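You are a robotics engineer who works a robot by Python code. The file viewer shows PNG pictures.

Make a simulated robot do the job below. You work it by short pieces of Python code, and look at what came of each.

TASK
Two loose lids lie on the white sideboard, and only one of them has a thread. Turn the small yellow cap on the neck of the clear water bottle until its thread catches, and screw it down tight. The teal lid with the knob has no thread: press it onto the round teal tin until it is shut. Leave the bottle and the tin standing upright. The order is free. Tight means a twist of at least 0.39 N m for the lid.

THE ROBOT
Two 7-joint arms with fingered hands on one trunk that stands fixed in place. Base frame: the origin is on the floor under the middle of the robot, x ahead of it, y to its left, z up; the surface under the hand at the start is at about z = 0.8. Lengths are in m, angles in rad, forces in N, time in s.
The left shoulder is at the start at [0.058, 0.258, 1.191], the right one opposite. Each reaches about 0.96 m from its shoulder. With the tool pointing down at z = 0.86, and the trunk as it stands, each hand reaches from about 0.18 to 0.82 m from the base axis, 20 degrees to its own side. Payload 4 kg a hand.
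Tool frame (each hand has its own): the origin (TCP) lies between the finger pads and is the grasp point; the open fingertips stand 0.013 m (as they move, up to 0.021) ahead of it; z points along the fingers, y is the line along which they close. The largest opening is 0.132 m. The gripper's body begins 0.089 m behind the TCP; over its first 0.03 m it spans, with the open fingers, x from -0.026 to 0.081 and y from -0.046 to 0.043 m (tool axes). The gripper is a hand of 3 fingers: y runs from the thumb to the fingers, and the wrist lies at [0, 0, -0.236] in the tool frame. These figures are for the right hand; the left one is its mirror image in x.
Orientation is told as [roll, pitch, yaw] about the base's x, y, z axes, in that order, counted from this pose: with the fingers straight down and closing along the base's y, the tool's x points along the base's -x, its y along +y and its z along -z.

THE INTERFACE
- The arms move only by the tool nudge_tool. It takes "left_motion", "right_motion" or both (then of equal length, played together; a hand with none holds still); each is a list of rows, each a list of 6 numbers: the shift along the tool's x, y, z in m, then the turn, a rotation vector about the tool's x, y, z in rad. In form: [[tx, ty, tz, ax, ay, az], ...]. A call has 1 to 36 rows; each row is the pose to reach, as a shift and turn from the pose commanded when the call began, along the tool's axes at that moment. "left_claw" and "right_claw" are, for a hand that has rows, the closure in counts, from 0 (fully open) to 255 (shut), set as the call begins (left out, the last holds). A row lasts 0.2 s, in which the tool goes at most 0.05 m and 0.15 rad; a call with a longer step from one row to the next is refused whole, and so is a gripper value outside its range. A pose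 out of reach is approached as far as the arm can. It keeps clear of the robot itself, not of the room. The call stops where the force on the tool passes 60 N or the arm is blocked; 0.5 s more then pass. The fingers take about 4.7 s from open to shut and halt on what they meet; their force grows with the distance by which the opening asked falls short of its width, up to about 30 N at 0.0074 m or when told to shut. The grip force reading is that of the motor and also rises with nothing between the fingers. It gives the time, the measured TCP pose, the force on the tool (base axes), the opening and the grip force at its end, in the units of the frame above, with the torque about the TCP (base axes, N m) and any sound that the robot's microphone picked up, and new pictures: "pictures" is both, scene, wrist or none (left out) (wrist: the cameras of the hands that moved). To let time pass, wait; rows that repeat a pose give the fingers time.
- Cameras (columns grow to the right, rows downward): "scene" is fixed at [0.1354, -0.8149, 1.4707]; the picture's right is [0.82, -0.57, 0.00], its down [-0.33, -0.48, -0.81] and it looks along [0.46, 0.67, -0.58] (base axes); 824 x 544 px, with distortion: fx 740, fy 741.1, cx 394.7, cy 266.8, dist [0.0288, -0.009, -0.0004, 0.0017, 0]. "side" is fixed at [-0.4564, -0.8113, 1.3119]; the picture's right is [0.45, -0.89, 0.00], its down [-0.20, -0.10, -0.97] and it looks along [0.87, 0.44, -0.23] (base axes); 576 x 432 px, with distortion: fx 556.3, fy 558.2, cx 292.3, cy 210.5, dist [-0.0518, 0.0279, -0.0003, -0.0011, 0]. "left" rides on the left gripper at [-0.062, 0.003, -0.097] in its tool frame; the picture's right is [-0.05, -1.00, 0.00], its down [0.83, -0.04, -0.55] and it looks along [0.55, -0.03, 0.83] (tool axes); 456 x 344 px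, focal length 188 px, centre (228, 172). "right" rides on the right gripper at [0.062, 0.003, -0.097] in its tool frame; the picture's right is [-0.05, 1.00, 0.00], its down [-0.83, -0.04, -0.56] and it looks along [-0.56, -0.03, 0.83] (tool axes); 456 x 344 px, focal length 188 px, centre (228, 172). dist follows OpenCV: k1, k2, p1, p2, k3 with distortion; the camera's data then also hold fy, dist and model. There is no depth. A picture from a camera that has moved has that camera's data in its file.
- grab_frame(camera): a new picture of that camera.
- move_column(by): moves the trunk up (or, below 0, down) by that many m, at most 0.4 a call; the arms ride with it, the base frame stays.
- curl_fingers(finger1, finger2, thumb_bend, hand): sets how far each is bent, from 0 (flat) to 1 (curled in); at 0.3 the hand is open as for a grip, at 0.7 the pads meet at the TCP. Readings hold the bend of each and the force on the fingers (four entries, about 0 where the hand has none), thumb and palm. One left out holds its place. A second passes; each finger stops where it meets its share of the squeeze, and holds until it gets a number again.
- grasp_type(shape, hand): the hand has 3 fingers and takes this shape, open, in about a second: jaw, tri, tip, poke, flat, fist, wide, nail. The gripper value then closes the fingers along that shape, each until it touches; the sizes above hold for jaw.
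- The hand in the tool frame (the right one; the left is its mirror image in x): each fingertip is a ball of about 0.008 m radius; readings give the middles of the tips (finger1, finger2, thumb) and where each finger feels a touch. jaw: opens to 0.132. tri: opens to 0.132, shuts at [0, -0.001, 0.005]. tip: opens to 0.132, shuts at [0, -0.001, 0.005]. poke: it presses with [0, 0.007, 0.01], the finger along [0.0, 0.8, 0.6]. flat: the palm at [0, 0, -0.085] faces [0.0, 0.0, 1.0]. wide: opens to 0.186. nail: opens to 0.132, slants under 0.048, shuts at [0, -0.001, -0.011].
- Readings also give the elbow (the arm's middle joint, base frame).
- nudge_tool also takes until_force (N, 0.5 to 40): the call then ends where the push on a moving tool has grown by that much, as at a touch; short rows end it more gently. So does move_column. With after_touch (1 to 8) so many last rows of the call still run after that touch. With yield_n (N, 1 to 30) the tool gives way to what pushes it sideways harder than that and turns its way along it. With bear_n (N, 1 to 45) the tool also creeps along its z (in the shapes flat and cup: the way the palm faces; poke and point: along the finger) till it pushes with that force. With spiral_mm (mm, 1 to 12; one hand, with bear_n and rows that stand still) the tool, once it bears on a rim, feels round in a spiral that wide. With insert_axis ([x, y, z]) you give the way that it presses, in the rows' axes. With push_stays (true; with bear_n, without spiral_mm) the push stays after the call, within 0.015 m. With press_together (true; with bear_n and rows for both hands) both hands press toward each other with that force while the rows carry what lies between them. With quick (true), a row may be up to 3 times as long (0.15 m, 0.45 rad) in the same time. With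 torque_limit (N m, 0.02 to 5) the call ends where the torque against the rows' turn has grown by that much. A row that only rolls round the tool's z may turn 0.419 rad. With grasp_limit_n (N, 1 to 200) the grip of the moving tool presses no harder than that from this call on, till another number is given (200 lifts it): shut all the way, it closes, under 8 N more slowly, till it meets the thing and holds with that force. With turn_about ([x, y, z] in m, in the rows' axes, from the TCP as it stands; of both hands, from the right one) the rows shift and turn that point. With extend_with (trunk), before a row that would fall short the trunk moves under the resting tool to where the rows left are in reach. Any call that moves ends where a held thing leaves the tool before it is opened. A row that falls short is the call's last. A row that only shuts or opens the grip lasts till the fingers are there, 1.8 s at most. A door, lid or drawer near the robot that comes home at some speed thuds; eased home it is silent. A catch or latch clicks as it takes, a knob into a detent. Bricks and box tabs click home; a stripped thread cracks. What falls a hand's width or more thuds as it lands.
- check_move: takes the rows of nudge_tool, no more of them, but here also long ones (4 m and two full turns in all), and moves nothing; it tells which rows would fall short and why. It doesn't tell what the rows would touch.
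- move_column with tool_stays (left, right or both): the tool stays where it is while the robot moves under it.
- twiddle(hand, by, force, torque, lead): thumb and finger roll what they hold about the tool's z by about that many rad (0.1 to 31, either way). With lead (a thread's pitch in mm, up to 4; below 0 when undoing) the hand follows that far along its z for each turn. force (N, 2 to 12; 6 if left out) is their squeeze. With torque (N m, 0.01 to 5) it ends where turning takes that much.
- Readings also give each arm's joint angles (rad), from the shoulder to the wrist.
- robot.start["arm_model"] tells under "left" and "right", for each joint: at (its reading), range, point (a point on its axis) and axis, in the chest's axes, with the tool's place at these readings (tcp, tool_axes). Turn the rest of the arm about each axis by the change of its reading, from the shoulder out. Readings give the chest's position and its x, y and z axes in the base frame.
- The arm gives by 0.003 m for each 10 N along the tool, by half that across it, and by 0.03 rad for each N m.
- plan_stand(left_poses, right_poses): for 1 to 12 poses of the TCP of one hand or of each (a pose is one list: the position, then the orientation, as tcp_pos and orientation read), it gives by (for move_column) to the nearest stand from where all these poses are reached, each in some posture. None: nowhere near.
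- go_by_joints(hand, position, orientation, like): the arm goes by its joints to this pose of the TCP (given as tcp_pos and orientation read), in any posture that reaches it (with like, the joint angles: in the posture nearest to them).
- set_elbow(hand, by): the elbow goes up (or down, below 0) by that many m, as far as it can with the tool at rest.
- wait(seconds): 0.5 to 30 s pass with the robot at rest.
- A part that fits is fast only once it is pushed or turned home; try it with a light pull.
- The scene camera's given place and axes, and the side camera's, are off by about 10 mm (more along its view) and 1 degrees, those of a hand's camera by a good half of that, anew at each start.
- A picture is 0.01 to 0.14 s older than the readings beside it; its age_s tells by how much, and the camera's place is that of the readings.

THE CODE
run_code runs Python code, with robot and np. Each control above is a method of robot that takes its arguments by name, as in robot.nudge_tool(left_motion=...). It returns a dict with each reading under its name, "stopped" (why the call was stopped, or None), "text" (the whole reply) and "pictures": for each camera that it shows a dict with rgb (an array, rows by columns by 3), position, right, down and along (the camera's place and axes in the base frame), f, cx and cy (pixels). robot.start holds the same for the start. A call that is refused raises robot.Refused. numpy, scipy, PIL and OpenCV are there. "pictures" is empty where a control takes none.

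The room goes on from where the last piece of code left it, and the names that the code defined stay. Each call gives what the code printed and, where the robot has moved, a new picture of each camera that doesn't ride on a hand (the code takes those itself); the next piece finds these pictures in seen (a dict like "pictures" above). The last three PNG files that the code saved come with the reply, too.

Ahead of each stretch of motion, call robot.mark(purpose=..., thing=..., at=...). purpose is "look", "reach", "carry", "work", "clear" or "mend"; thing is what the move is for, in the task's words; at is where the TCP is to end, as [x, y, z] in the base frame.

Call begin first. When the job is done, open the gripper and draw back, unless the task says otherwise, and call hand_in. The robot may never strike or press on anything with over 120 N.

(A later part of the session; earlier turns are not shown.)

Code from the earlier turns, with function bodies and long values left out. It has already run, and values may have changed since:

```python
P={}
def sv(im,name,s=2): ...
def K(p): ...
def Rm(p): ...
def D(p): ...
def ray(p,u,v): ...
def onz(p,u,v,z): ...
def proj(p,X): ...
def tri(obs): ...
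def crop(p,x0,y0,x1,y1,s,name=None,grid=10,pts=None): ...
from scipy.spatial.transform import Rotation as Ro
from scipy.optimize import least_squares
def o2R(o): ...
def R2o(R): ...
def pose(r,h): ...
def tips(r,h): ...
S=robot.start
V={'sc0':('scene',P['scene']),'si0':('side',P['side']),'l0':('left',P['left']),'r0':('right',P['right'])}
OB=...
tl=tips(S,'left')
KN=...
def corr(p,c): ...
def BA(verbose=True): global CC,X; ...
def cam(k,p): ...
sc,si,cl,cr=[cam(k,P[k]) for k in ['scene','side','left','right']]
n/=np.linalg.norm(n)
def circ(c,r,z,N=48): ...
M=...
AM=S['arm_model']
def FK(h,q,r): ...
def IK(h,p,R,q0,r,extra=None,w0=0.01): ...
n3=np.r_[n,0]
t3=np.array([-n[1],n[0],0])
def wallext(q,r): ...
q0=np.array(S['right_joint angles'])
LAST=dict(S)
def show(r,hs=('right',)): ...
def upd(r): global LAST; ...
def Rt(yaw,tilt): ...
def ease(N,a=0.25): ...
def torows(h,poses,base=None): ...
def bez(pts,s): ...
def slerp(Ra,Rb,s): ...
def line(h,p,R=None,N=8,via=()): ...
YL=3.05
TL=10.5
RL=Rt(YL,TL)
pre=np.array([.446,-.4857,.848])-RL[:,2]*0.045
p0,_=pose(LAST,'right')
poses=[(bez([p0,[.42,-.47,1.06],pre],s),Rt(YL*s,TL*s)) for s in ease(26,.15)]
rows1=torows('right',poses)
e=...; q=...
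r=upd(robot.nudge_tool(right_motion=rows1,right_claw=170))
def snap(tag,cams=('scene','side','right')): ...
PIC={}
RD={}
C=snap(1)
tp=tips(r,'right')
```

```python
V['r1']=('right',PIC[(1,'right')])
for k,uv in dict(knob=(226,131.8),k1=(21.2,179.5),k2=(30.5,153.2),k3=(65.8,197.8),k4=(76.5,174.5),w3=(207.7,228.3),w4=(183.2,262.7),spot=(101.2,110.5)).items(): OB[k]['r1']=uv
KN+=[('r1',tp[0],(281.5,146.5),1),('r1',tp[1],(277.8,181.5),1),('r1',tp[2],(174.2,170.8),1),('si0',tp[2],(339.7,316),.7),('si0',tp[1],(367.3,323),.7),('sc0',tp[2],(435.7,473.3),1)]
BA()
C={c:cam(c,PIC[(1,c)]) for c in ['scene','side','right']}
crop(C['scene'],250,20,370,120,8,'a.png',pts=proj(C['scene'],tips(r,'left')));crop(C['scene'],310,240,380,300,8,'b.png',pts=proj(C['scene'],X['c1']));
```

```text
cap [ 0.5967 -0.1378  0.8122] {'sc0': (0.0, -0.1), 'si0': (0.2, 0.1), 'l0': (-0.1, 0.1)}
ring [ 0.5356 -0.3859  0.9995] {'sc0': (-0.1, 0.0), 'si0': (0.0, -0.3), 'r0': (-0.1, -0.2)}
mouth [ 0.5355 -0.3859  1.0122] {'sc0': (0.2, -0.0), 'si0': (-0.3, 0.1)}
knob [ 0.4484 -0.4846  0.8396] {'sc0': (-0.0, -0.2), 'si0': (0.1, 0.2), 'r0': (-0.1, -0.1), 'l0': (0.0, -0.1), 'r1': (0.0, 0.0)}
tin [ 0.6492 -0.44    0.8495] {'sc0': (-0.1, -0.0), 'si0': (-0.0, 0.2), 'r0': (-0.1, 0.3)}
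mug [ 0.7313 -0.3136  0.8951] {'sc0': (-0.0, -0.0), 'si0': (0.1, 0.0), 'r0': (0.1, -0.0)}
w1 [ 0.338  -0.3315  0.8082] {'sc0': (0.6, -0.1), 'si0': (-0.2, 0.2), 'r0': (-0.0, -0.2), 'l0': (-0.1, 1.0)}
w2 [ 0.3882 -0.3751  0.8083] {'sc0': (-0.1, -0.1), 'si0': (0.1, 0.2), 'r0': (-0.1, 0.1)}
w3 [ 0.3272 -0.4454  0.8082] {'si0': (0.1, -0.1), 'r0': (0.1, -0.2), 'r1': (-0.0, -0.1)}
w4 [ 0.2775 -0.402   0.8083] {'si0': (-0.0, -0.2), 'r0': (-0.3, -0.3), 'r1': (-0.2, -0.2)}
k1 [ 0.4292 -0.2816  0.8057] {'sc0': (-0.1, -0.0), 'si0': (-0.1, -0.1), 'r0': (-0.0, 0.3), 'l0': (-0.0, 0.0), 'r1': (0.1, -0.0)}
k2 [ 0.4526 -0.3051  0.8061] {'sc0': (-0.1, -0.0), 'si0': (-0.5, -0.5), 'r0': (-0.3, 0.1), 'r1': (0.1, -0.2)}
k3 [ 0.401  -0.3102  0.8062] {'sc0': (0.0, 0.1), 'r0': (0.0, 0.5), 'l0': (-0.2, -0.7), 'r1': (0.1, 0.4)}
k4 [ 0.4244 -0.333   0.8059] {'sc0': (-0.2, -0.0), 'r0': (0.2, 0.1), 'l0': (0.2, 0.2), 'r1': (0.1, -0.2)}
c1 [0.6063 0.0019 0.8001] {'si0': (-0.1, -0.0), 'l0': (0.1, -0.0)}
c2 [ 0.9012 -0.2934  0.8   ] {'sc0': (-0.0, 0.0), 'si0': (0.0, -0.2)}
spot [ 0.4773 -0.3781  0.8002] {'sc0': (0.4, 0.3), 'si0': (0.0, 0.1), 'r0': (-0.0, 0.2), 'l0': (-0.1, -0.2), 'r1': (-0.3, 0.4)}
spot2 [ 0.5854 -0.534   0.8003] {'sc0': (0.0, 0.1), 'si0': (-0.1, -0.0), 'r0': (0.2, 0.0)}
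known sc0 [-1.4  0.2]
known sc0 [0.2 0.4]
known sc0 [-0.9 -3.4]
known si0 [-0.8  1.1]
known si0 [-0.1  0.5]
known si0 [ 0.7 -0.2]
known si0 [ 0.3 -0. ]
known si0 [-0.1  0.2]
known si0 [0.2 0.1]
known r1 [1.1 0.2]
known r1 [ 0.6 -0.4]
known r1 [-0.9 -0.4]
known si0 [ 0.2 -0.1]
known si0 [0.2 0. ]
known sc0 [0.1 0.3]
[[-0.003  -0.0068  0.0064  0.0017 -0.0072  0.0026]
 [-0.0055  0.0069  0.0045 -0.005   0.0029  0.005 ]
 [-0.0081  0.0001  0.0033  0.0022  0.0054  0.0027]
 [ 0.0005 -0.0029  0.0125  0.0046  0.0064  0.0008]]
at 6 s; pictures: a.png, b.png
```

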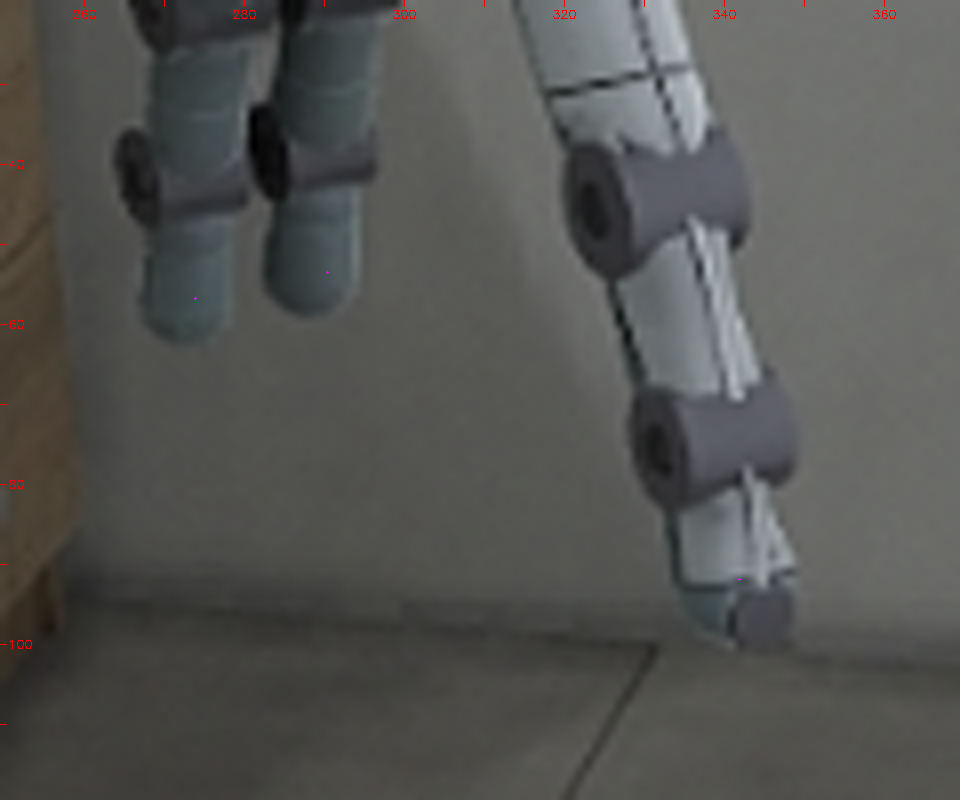

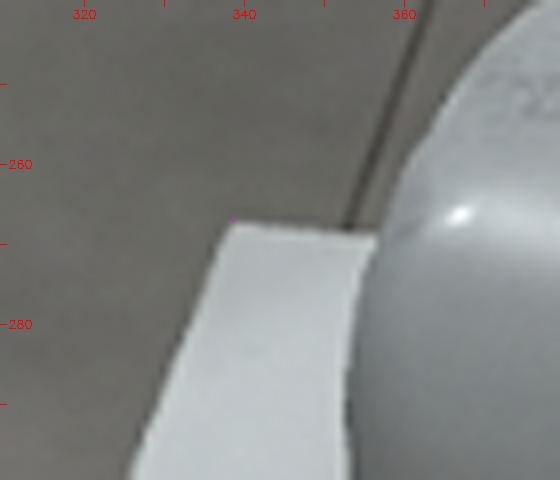

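```python
KN+=[('sc0',tl[0],(288.7,53),.8),('sc0',tl[1],(272.8,56.5),.8)];OB['c1']['sc0']=(338.2,267.3)
BA(False)
kt=np.array([0,.0017,.0047])
K0=np.r_[X['knob'][:2],.8378]
G=K0-RL@kt;print(G, G+np.array([[.0116,.0158,.005],[-.0116,.0158,.005],[0,-.0168,.0043]])@RL.T)
r=upd(robot.nudge_tool(right_motion=line('right',G,RL,6),right_claw=190));show(r)
C=snap(2);tp=tips(r,'right');print(tp)
crop(C['right'],130,70,330,250,5,'a.png',pts=proj(C['right'],np.vstack([tp,circ(X['knob'],.0105,.84,20)])))
crop(C['side'],315,300,395,385,10,'b.png',pts=proj(C['side'],tp));crop(C['scene'],400,450,530,544,7,'c.png',pts=proj(C['scene'],tp));
```

```text
[[-0.0043 -0.0071  0.0073  0.0024 -0.0097  0.0007]
 [-0.0077  0.0062  0.0044 -0.0042  0.0007  0.0049]
 [-0.0071 -0.0002  0.0034  0.0014  0.0066  0.0015]
 [ 0.0007 -0.0029  0.0128  0.0045  0.0076 -0.0013]]
[ 0.4478 -0.4824  0.8422] [[ 0.4584 -0.4996  0.8408]
 [ 0.4355 -0.4977  0.8375]
 [ 0.4501 -0.4663  0.836 ]]
max step 0.0114 0.00034318882728290545
t 7.8 stopped: None
  right tcp_pos [0.4484, -0.4824, 0.8421]
  right orientation [0.118, 0.139, 3.059]
  right ft_force [-0.2, 0.1, -0.9]
  right moment [-0.02, 0.02, 0.0]
  right gripper_width 0.0328
  right grip_force 0.1
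  right bend [0.6, 0.6, 0.6]
  right finger forces [0.0, 0.1, 0.0, 0.1, 0.0, 0.0]
  right fingertips [[0.0114, 0.0238, 0.0043], [-0.0118, 0.0244, 0.0051], [0.0001, -0.0258, 0.0039]]
  right joint angles [0.326, 1.587, -0.452, 1.901, -1.824, 1.229, -1.091]
  right elbow [0.0909, -0.5994, 1.1874]
{"right joints allow a turn about the tool's z of": [4.014, -1.745]}
 chest [0.0224, -0.0026, 1.196]
[[ 0.4579 -0.5074  0.8422]
 [ 0.435  -0.5062  0.8383]
 [ 0.4515 -0.4574  0.8353]]
at 8 s; pictures: scene, side, a.png, b.png, c.png
```

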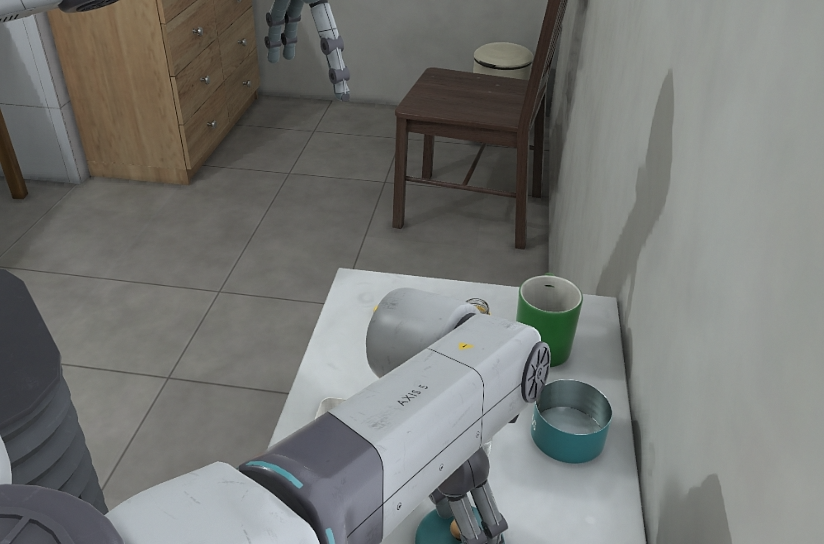

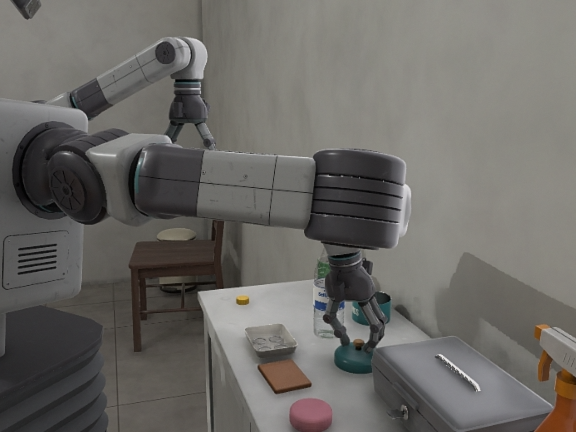

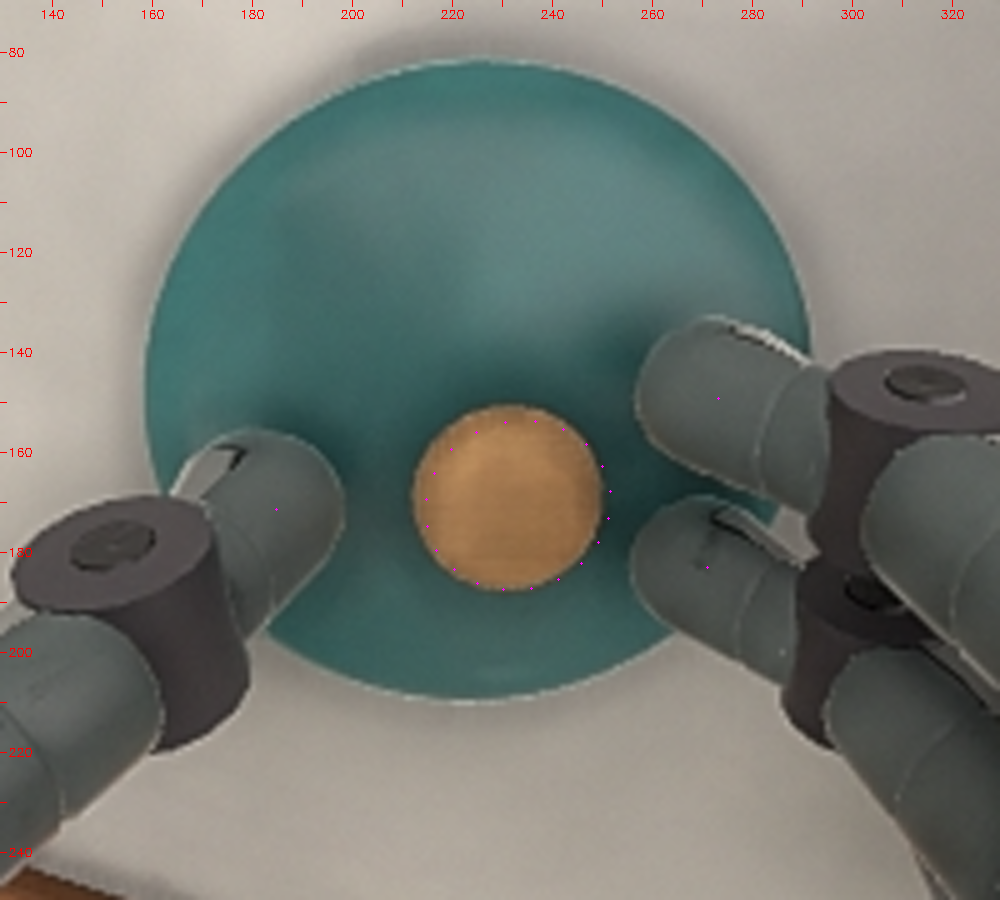

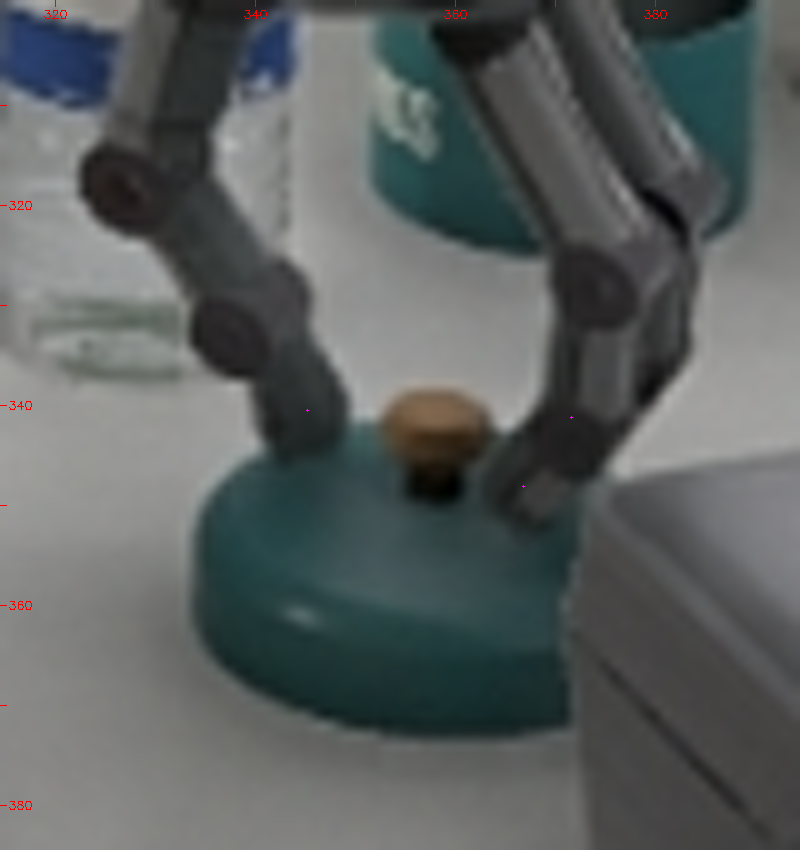

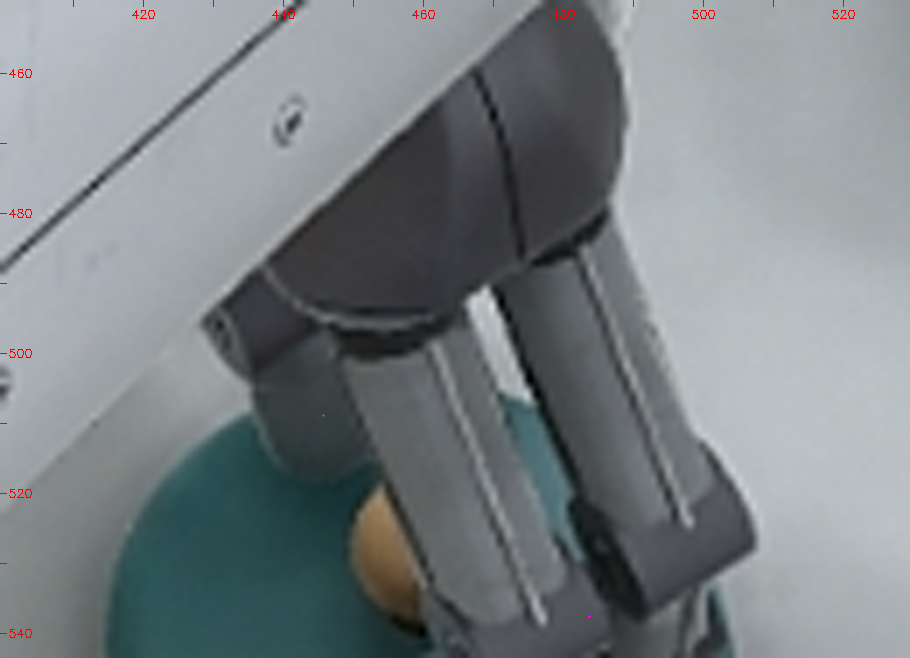

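```python
Z6=[0.]*6
r=upd(robot.nudge_tool(right_motion=[Z6],right_claw=255,grasp_limit_n=12));show(r);print(r['text'][:300])
C=snap(3);tp=tips(r,'right');print(tp)
crop(C['right'],130,70,330,250,5,'a.png',pts=proj(C['right'],np.vstack([tp,circ(X['knob'],.0105,.84,20)])))
crop(C['side'],315,300,395,385,10,'b.png',pts=proj(C['side'],tp));crop(C['scene'],400,450,530,544,7,'c.png',pts=proj(C['scene'],tp));
```

```text
t 9.8 stopped: None
  right tcp_pos [0.4484, -0.4825, 0.8425]
  right orientation [0.118, 0.139, 3.059]
  right ft_force [0.7, -1.0, 1.2]
  right moment [0.03, -0.03, -0.03]
  right gripper_width 0.012
  right grip_force 12.3
  right bend [0.65, 0.65, 0.68]
  right finger forces [6.2, 5.7, 0.0, 0.0, 12.1, 0.1]
  right fingertips [[0.0118, 0.0175, 0.0052], [-0.0119, 0.0157, 0.0051], [0.0006, -0.0113, 0.0039]]
  right joint angles [0.326, 1.587, -0.452, 1.901, -1.824, 1.23, -1.091]
  right elbow [0.0909, -0.5994, 1.1874]
{'left_mean force': [-0.11, 0.1, 0.12], 'right_mean force': [0.07, 0.42, 1.27], 'right_touch': [[0.0078, 0.0137, 0.0062], [-0.007, 0.0134, 0.0063], [-0.0001, -0.0067, 0.0057]], "right joints allow a turn about the tool's z of": [4.014, -1.745]}
 chest [0.0222, -0.0025, 1.196]
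time: 9.8
left_tcp_pos: [0.5659, -0.02, 1.132]
left_orientation: [0.002, 0.003, -0.001]
left_ft_force: [-0.5, -0.4, 0.0]
left_mean force: [-0.11, 0.1, 0.12]
left_moment: [-0.02, 0.04, 0.01]
left_gripper_width: 0.1318
left_grip_force: 0.1
left_shape: jaw
left_bend: [0.3, 0.3, 0.3]
left_finger forces:
[[ 0.459  -0.5014  0.8411]
 [ 0.4358 -0.4977  0.8377]
 [ 0.4506 -0.4719  0.8374]]
at 10 s; pictures: scene, side, a.png, b.png, c.png
```

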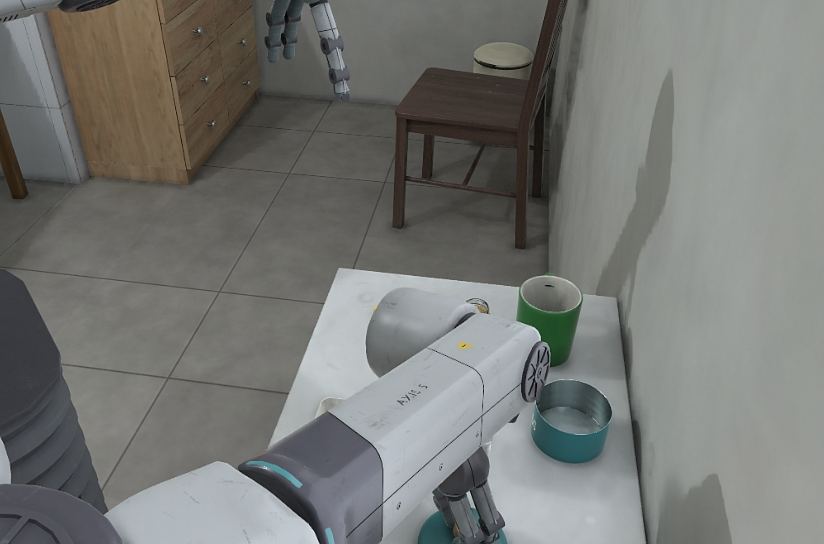

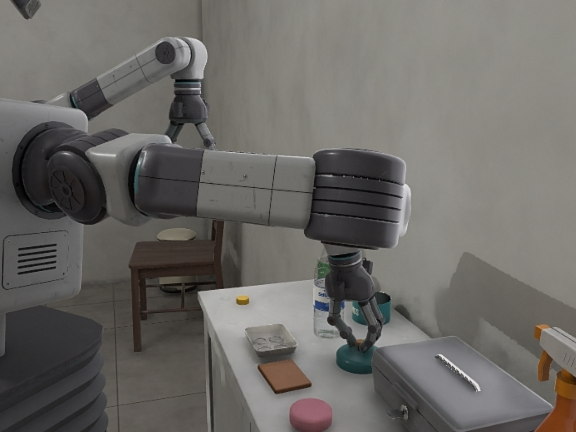

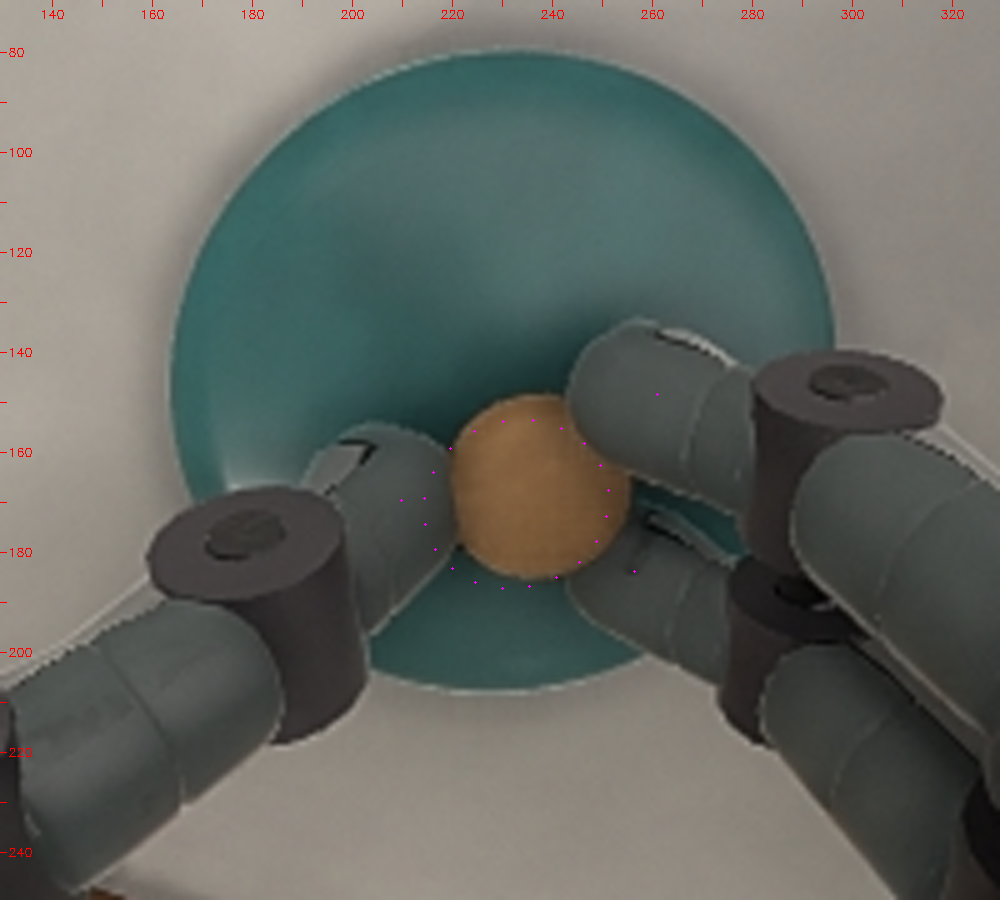

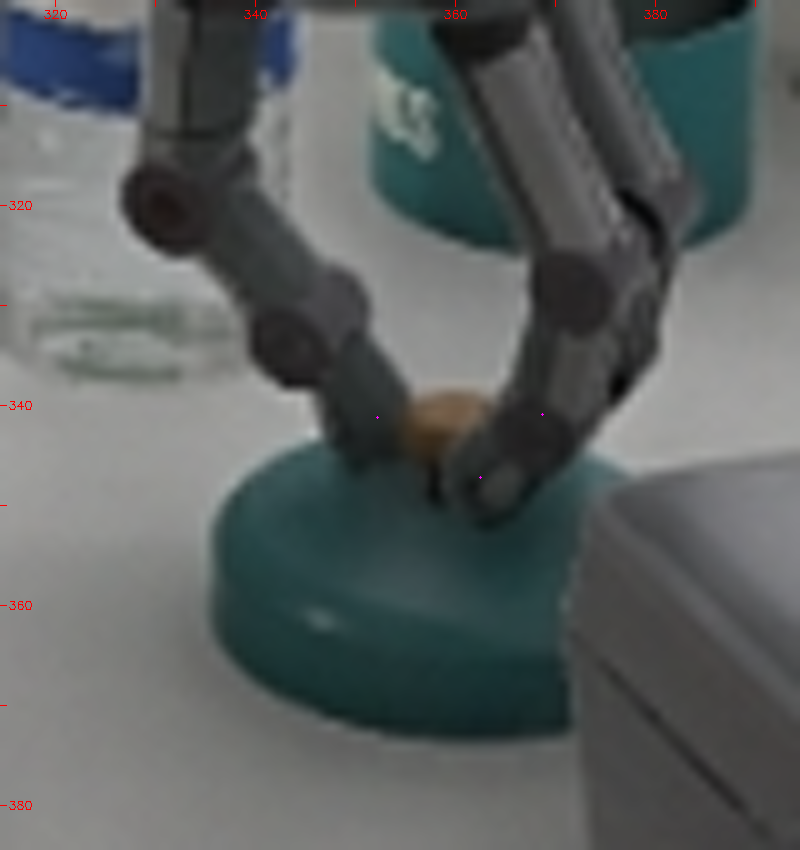

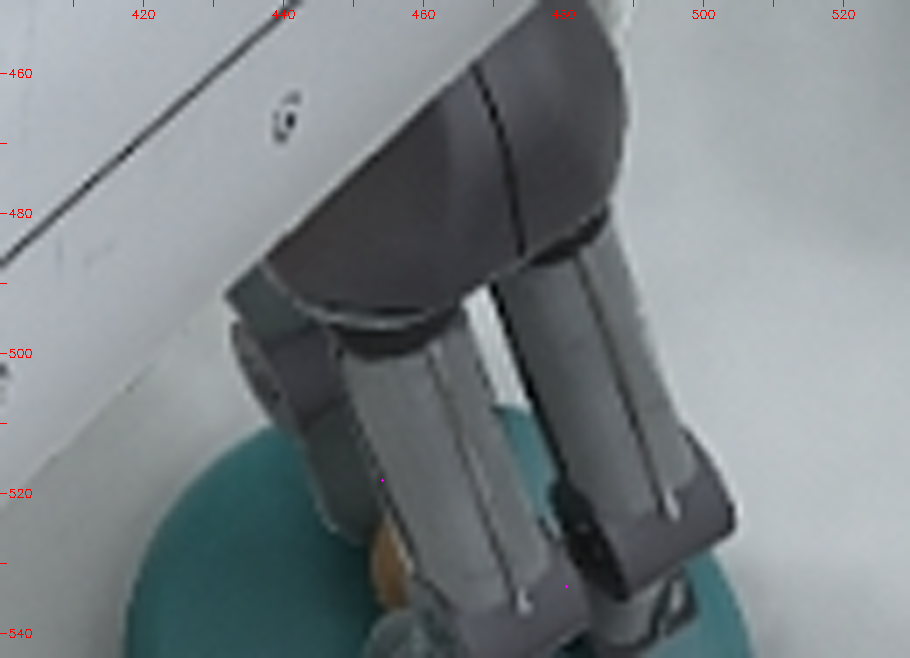

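```python
pG,RG=pose(LAST,'right')
def nt(a,b,z): return a*n3+b*t3+np.array([0,0,z])
off=pG-np.array([.4505,-.4875,.800])
W=nt(.762,.08,.872)+off
robot.mark(purpose='carry',thing='teal lid with the knob',at=(np.r_[X['tin'][:2],.85]+off).round(3).tolist())
r=upd(robot.nudge_tool(right_motion=line('right',W,None,14,via=[pG+[0,0,.08],nt(.75,-.03,.88)+off])));show(r)
print(wallext(np.array(r['right_joint angles']),r))
C=snap(4);tp=tips(r,'right');print(tp)
L=pose(r,'right')[0]-off
M=np.vstack([circ(X['tin'],.0425,.8495),circ(L,.045,L[2]),circ(L,.045,L[2]+.017)])
crop(C['right'],60,0,360,250,4,'a.png',pts=proj(C['right'],M))
crop(C['side'],335,250,425,340,10,'b.png',pts=proj(C['side'],M));crop(C['scene'],510,350,650,490,7,'c.png',pts=proj(C['scene'],M));
```

```text
max step 0.0229 0.0
t 13.1 stopped: None
  right tcp_pos [0.5895, -0.481, 0.9137]
  right orientation [0.118, 0.139, 3.059]
  right ft_force [0.5, 1.2, 0.3]
  right moment [-0.06, 0.0, 0.04]
  right gripper_width 0.0119
  right grip_force 11.5
  right bend [0.65, 0.65, 0.68]
  right finger forces [5.7, 5.5, 0.1, 0.1, 11.3, 0.0]
  right fingertips [[0.0118, 0.0175, 0.0052], [-0.0119, 0.0157, 0.0051], [0.0006, -0.0113, 0.0039]]
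  right joint angles [0.866, 1.044, -0.466, 1.497, -2.15, 1.731, -1.344]
  right elbow [0.2002, -0.5458, 1.0715]
{'right_touch': [[0.0078, 0.0132, 0.006], [-0.0072, 0.0137, 0.0061], [-0.0003, -0.0056, 0.0047]], "right joints allow a turn about the tool's z of": [4.538, -1.745]}
 chest [0.0238, -0.0029, 1.1964]
0.807166516193338
[[ 0.6001 -0.4999  0.9123]
 [ 0.5769 -0.4962  0.9089]
 [ 0.5917 -0.4704  0.9086]]
at 13 s; pictures: scene, side, a.png, b.png, c.png
```

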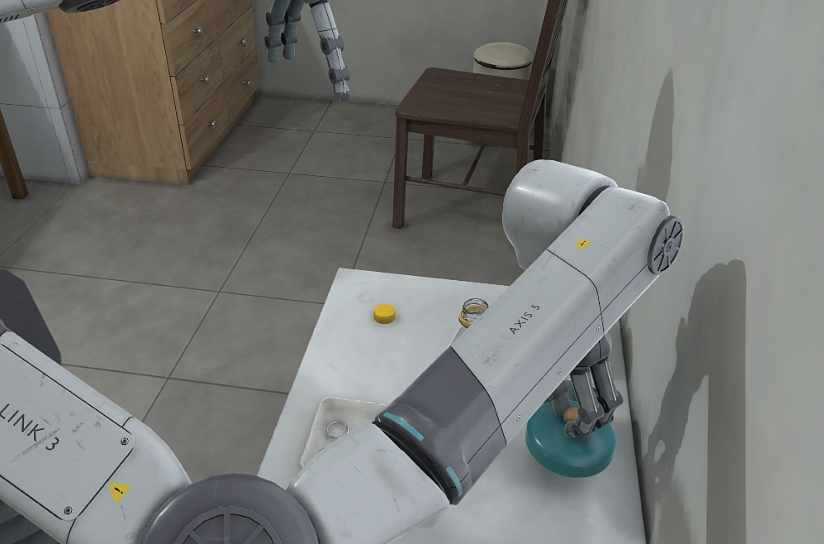

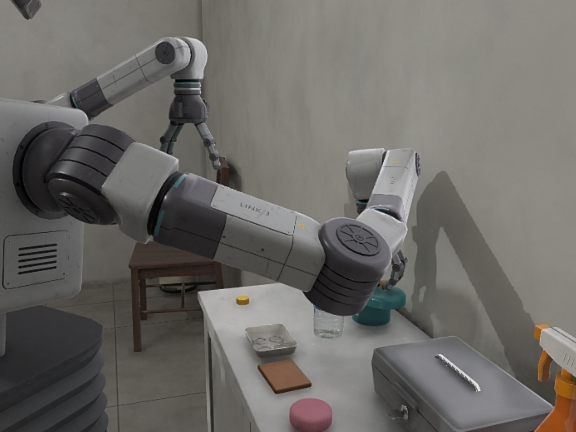

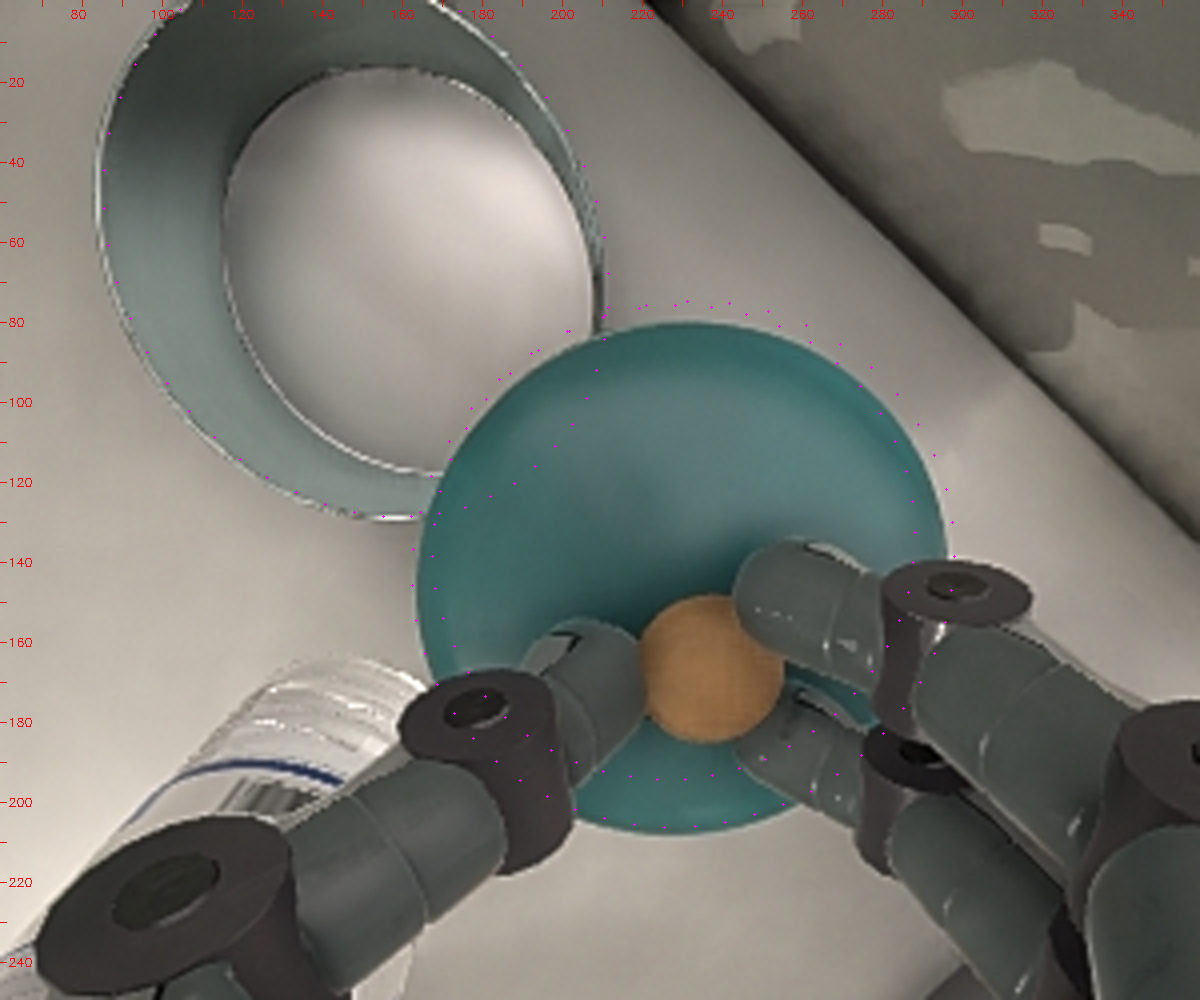

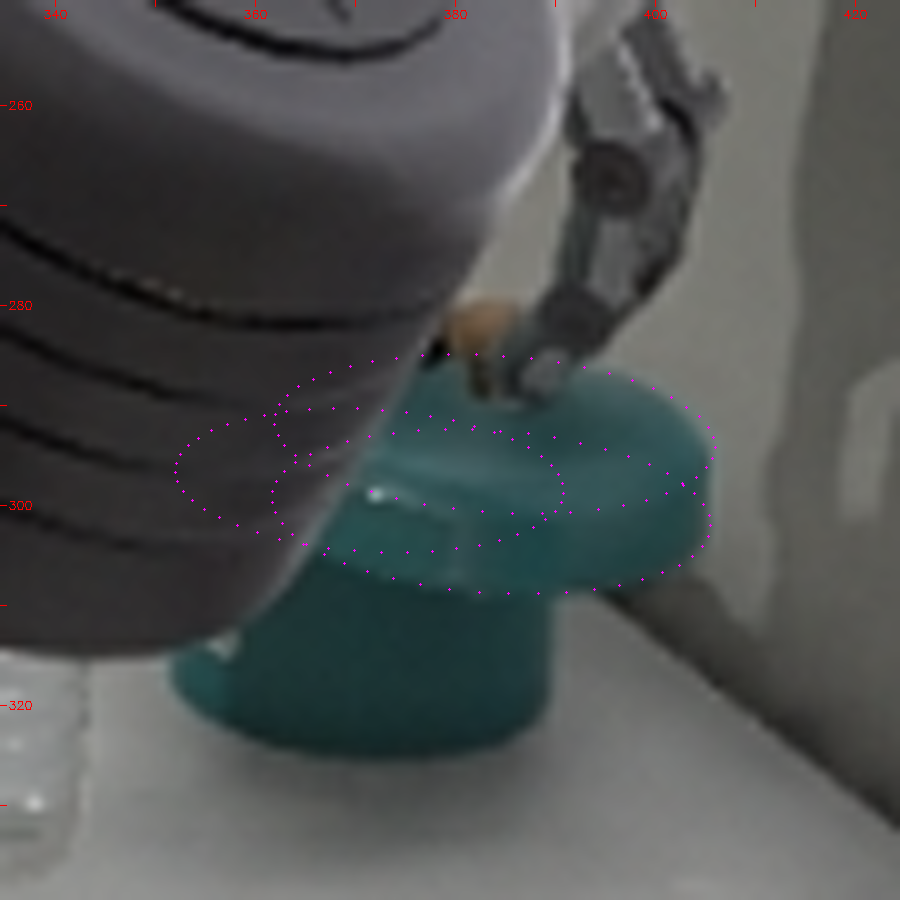

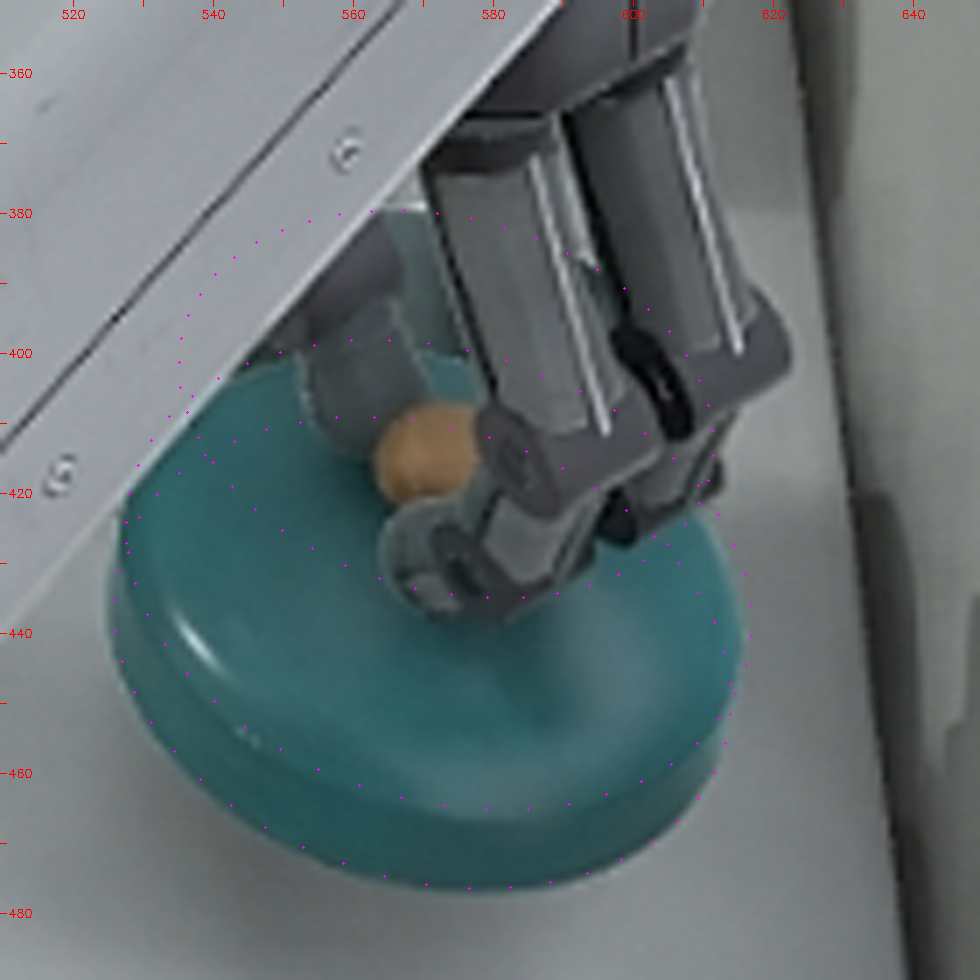

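```python
from scipy.ndimage import map_coordinates, gaussian_filter1d
def samp(img,uv): return map_coordinates(img,[uv[:,1],uv[:,0]],order=1,mode='nearest')
def fitc(pts,r=None):
    pts=np.array(pts)[:,:2];c=pts.mean(0)
    if r is None:
        s=least_squares(lambda x:np.linalg.norm(pts-x[:2],axis=1)-x[2],np.r_[c,np.linalg.norm(pts-c,axis=1).mean()],loss='soft_l1',f_scale=2e-4,x_scale=1e-3,gtol=1e-14)
    else: s=least_squares(lambda x:np.linalg.norm(pts-x[:2],axis=1)-r,c,loss='soft_l1',f_scale=2e-4,x_scale=1e-3,gtol=1e-14)
    return s.x,np.median(abs(s.fun)).round(5),len(pts)
def edgefit(p,feat,c,r0,z,w=.004,mode='fall',thr=0,angs=None,ok=None):
    pts=[];rs=np.linspace(r0-w,r0+w,81)
    for a in (np.radians(np.arange(0,360,4)) if angs is None else np.radians(angs)):
        Q=np.c_[c[0]+rs*np.cos(a),c[1]+rs*np.sin(a),np.full(81,z)];uv=proj(p,Q)
        if uv.min()<1: continue
        v=samp(feat,uv)
        if ok and not ok(uv): continue
        g=-gaussian_filter1d(v,3,order=1) if mode=='fall' else -gaussian_filter1d(v,5,order=2)
        i=np.argmax(g)
        if g[i]>thr and 2<i<78: pts.append(Q[i])
    return fitc(pts),np.array(pts)
def F(p):
    im=np.asarray(p['rgb']).astype(float);return im,im.mean(2)
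allp=[]
for tag,zb,c in [(1,.8,X['knob']),(2,.8,X['knob']),(3,.8,[.4505,-.4875]),(4,L[2],L)]:
    p=cam('right',PIC[(tag,'right')]);im,g=F(p)
    ok=lambda uv: samp(im[...,0],uv[-1:])[0]>samp(im[...,1],uv[-1:])[0] and samp(im[...,1]-im[...,0],uv[:1])[0]>20
    f,pts=edgefit(p,-im[...,0],c,.0445,zb+.013,ok=ok);print(tag,'lid',f)
    f2,pts2=edgefit(p,im[...,0]-im[...,2],c,.0105,zb+.040);print(tag,'knob',f2)
f3,pts3=edgefit(p,g,X['tin'],.042,.8495,w=.003,mode='ridge',angs=np.r_[np.arange(20,190,3),np.arange(290,340,3)]);print('tin',f3,X['tin'])
f4,pts4=edgefit(p,g,X['tin'],.041,.802,w=.004,angs=np.r_[np.arange(-40,130,3)]);print('tin floor',f4)
crop(p,60,0,360,250,4,'a.png',pts=proj(p,np.vstack([pts,pts2,pts3,pts4])));print(L)
for uv in [(222,2),(300,78),(355,131)]: print(onz(p,*uv,.8)[:2]@n)
```

```text
1 lid (array([ 0.4471, -0.4849,  0.0455]), np.float64(9e-05), 86)
1 knob (array([ 0.4479, -0.4846,  0.0108]), np.float64(9e-05), 90)
2 lid (array([ 0.4481, -0.4839,  0.0457]), np.float64(8e-05), 63)
2 knob (array([ 0.4493, -0.4837,  0.011 ]), np.float64(0.00025), 90)
3 lid (array([ 0.4488, -0.4876,  0.0457]), np.float64(8e-05), 49)
3 knob (array([ 0.4494, -0.4872,  0.0107]), np.float64(0.00057), 90)
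4 lid (array([ 0.5882, -0.4855,  0.0459]), np.float64(7e-05), 46)
4 knob (array([ 0.5893, -0.4853,  0.0108]), np.float64(0.00066), 90)
tin (array([ 0.649 , -0.4394,  0.0425]), np.float64(0.00012), 58) [ 0.649  -0.4407  0.8493]
tin floor (array([ 0.6485, -0.4393,  0.0424]), np.float64(0.00017), 57)
[ 0.5916 -0.486   0.8712]
0.8448411071249082
0.8454585462589032
0.8465084689848151
at 13 s; pictures: a.png
```

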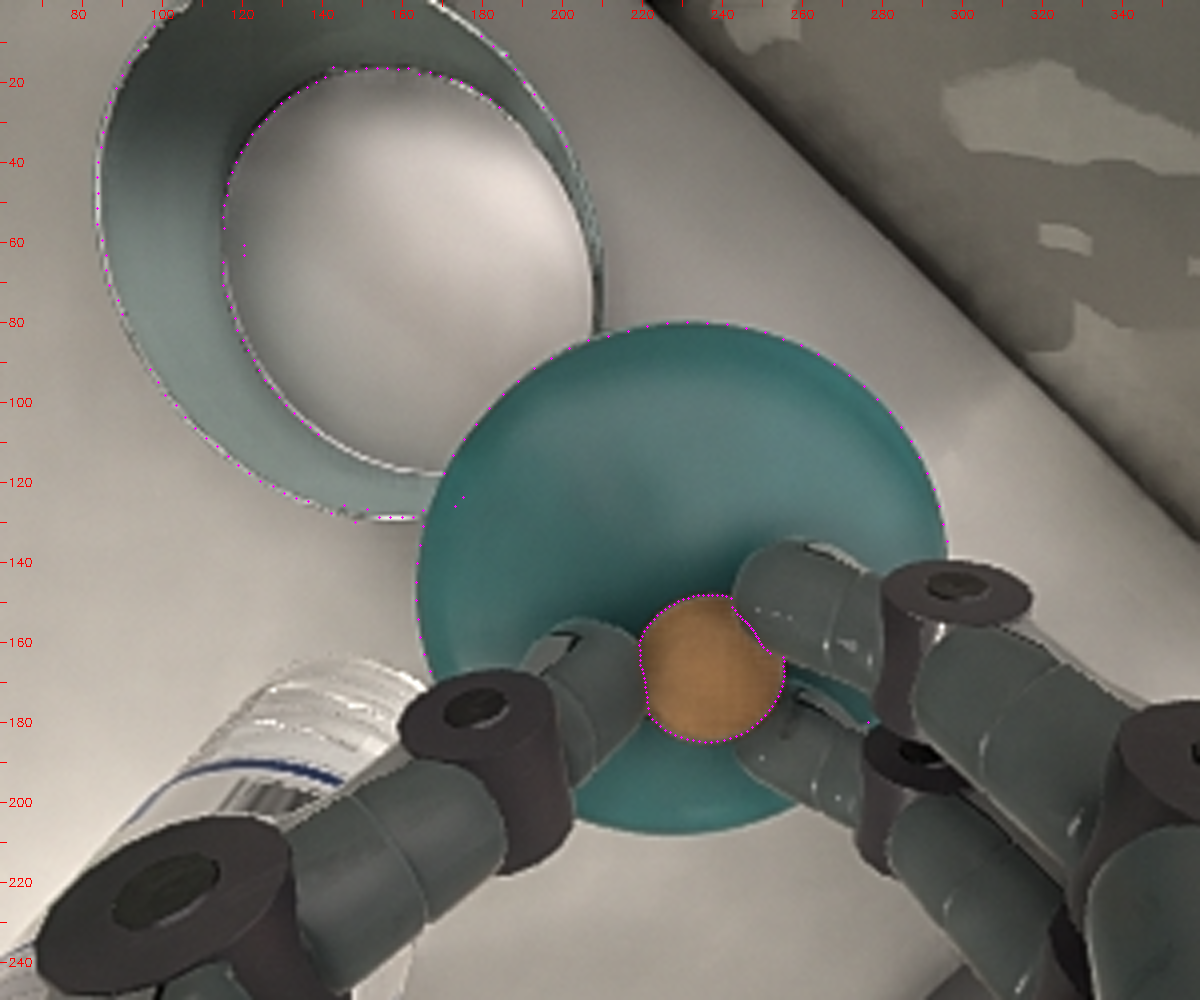

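```python
g_=robot.grab_frame(camera='right');print(g_.keys());print(g_['text'][:1500])
for tag in [1,2,3,4]:
    p,R=pose(RD[tag],'right');pc=PIC[(tag,'right')];print(R.T@(pc['position']-p),R.T@pc['along'],R.T@pc['right'])
pc=g_['pictures']['right'];print(R.T@(pc['position']-p))
```

```text
dict_keys(['stopped', 'text', 'taken', 'pictures'])
taken
[ 0.0624  0.0041 -0.0981] [-0.5527 -0.031   0.8328] [-0.0527  0.9986  0.0022]
[ 0.0629  0.0026 -0.0979] [-0.5521 -0.0304  0.8332] [-0.0531  0.9987  0.0012]
[ 0.063   0.0026 -0.098 ] [-0.5517 -0.0298  0.8335] [-0.053   0.9986  0.0007]
[ 0.062   0.0024 -0.0983] [-0.5542 -0.03    0.8319] [-0.0516  0.9987  0.0016]
[ 0.062   0.0024 -0.0983]
at 13 s; pictures: none, as the robot has not moved
```

```python
p4,R4=pose(LAST,'right')
d=np.array([.0597,.0458,-.015])
r=upd(robot.nudge_tool(right_motion=line('right',p4+d,None,7,via=[p4+d*[.7,.7,0]])));show(r)
print(wallext(np.array(r['right_joint angles']),r),pose(r,'right')[0]-p4)
C=snap(5)
L5=np.r_[X['tin'][:2],L[2]-.015]
M=np.vstack([circ(X['tin'],.0428,.802),circ(L5,.045,L5[2])])
crop(C['right'],100,20,360,250,4,'a.png',pts=proj(C['right'],M))
crop(C['side'],335,250,425,340,10,'b.png',pts=proj(C['side'],M));crop(C['scene'],510,340,650,480,7,'c.png',pts=proj(C['scene'],M));
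```

```text
max step 0.0165 0.0
t 14.8 stopped: None
  right tcp_pos [0.6496, -0.4355, 0.8987]
  right orientation [0.118, 0.137, 3.059]
  right ft_force [0.3, -0.1, 0.3]
  right moment [0.03, -0.04, 0.01]
  right gripper_width 0.0119
  right grip_force 12.0
  right bend [0.65, 0.65, 0.68]
  right finger forces [5.7, 5.4, 0.0, 0.1, 11.4, 0.0]
  right fingertips [[0.0118, 0.0175, 0.0052], [-0.0119, 0.0157, 0.0051], [0.0006, -0.0113, 0.0039]]
  right joint angles [1.026, 0.841, -0.569, 1.316, -2.283, 1.737, -1.347]
  right elbow [0.2594, -0.4988, 1.0581]
{'right_touch': [[0.0079, 0.013, 0.0061], [-0.0072, 0.013, 0.0061], [0.0005, -0.0049, 0.0046]], "right joints allow a turn about the tool's z of": [4.538, -1.745]}
 chest [0.0243, -0.0026, 1.1964]
0.8164986432489754 [ 0.0601  0.0455 -0.015 ]
at 15 s; pictures: scene, side, a.png, b.png, c.png
```

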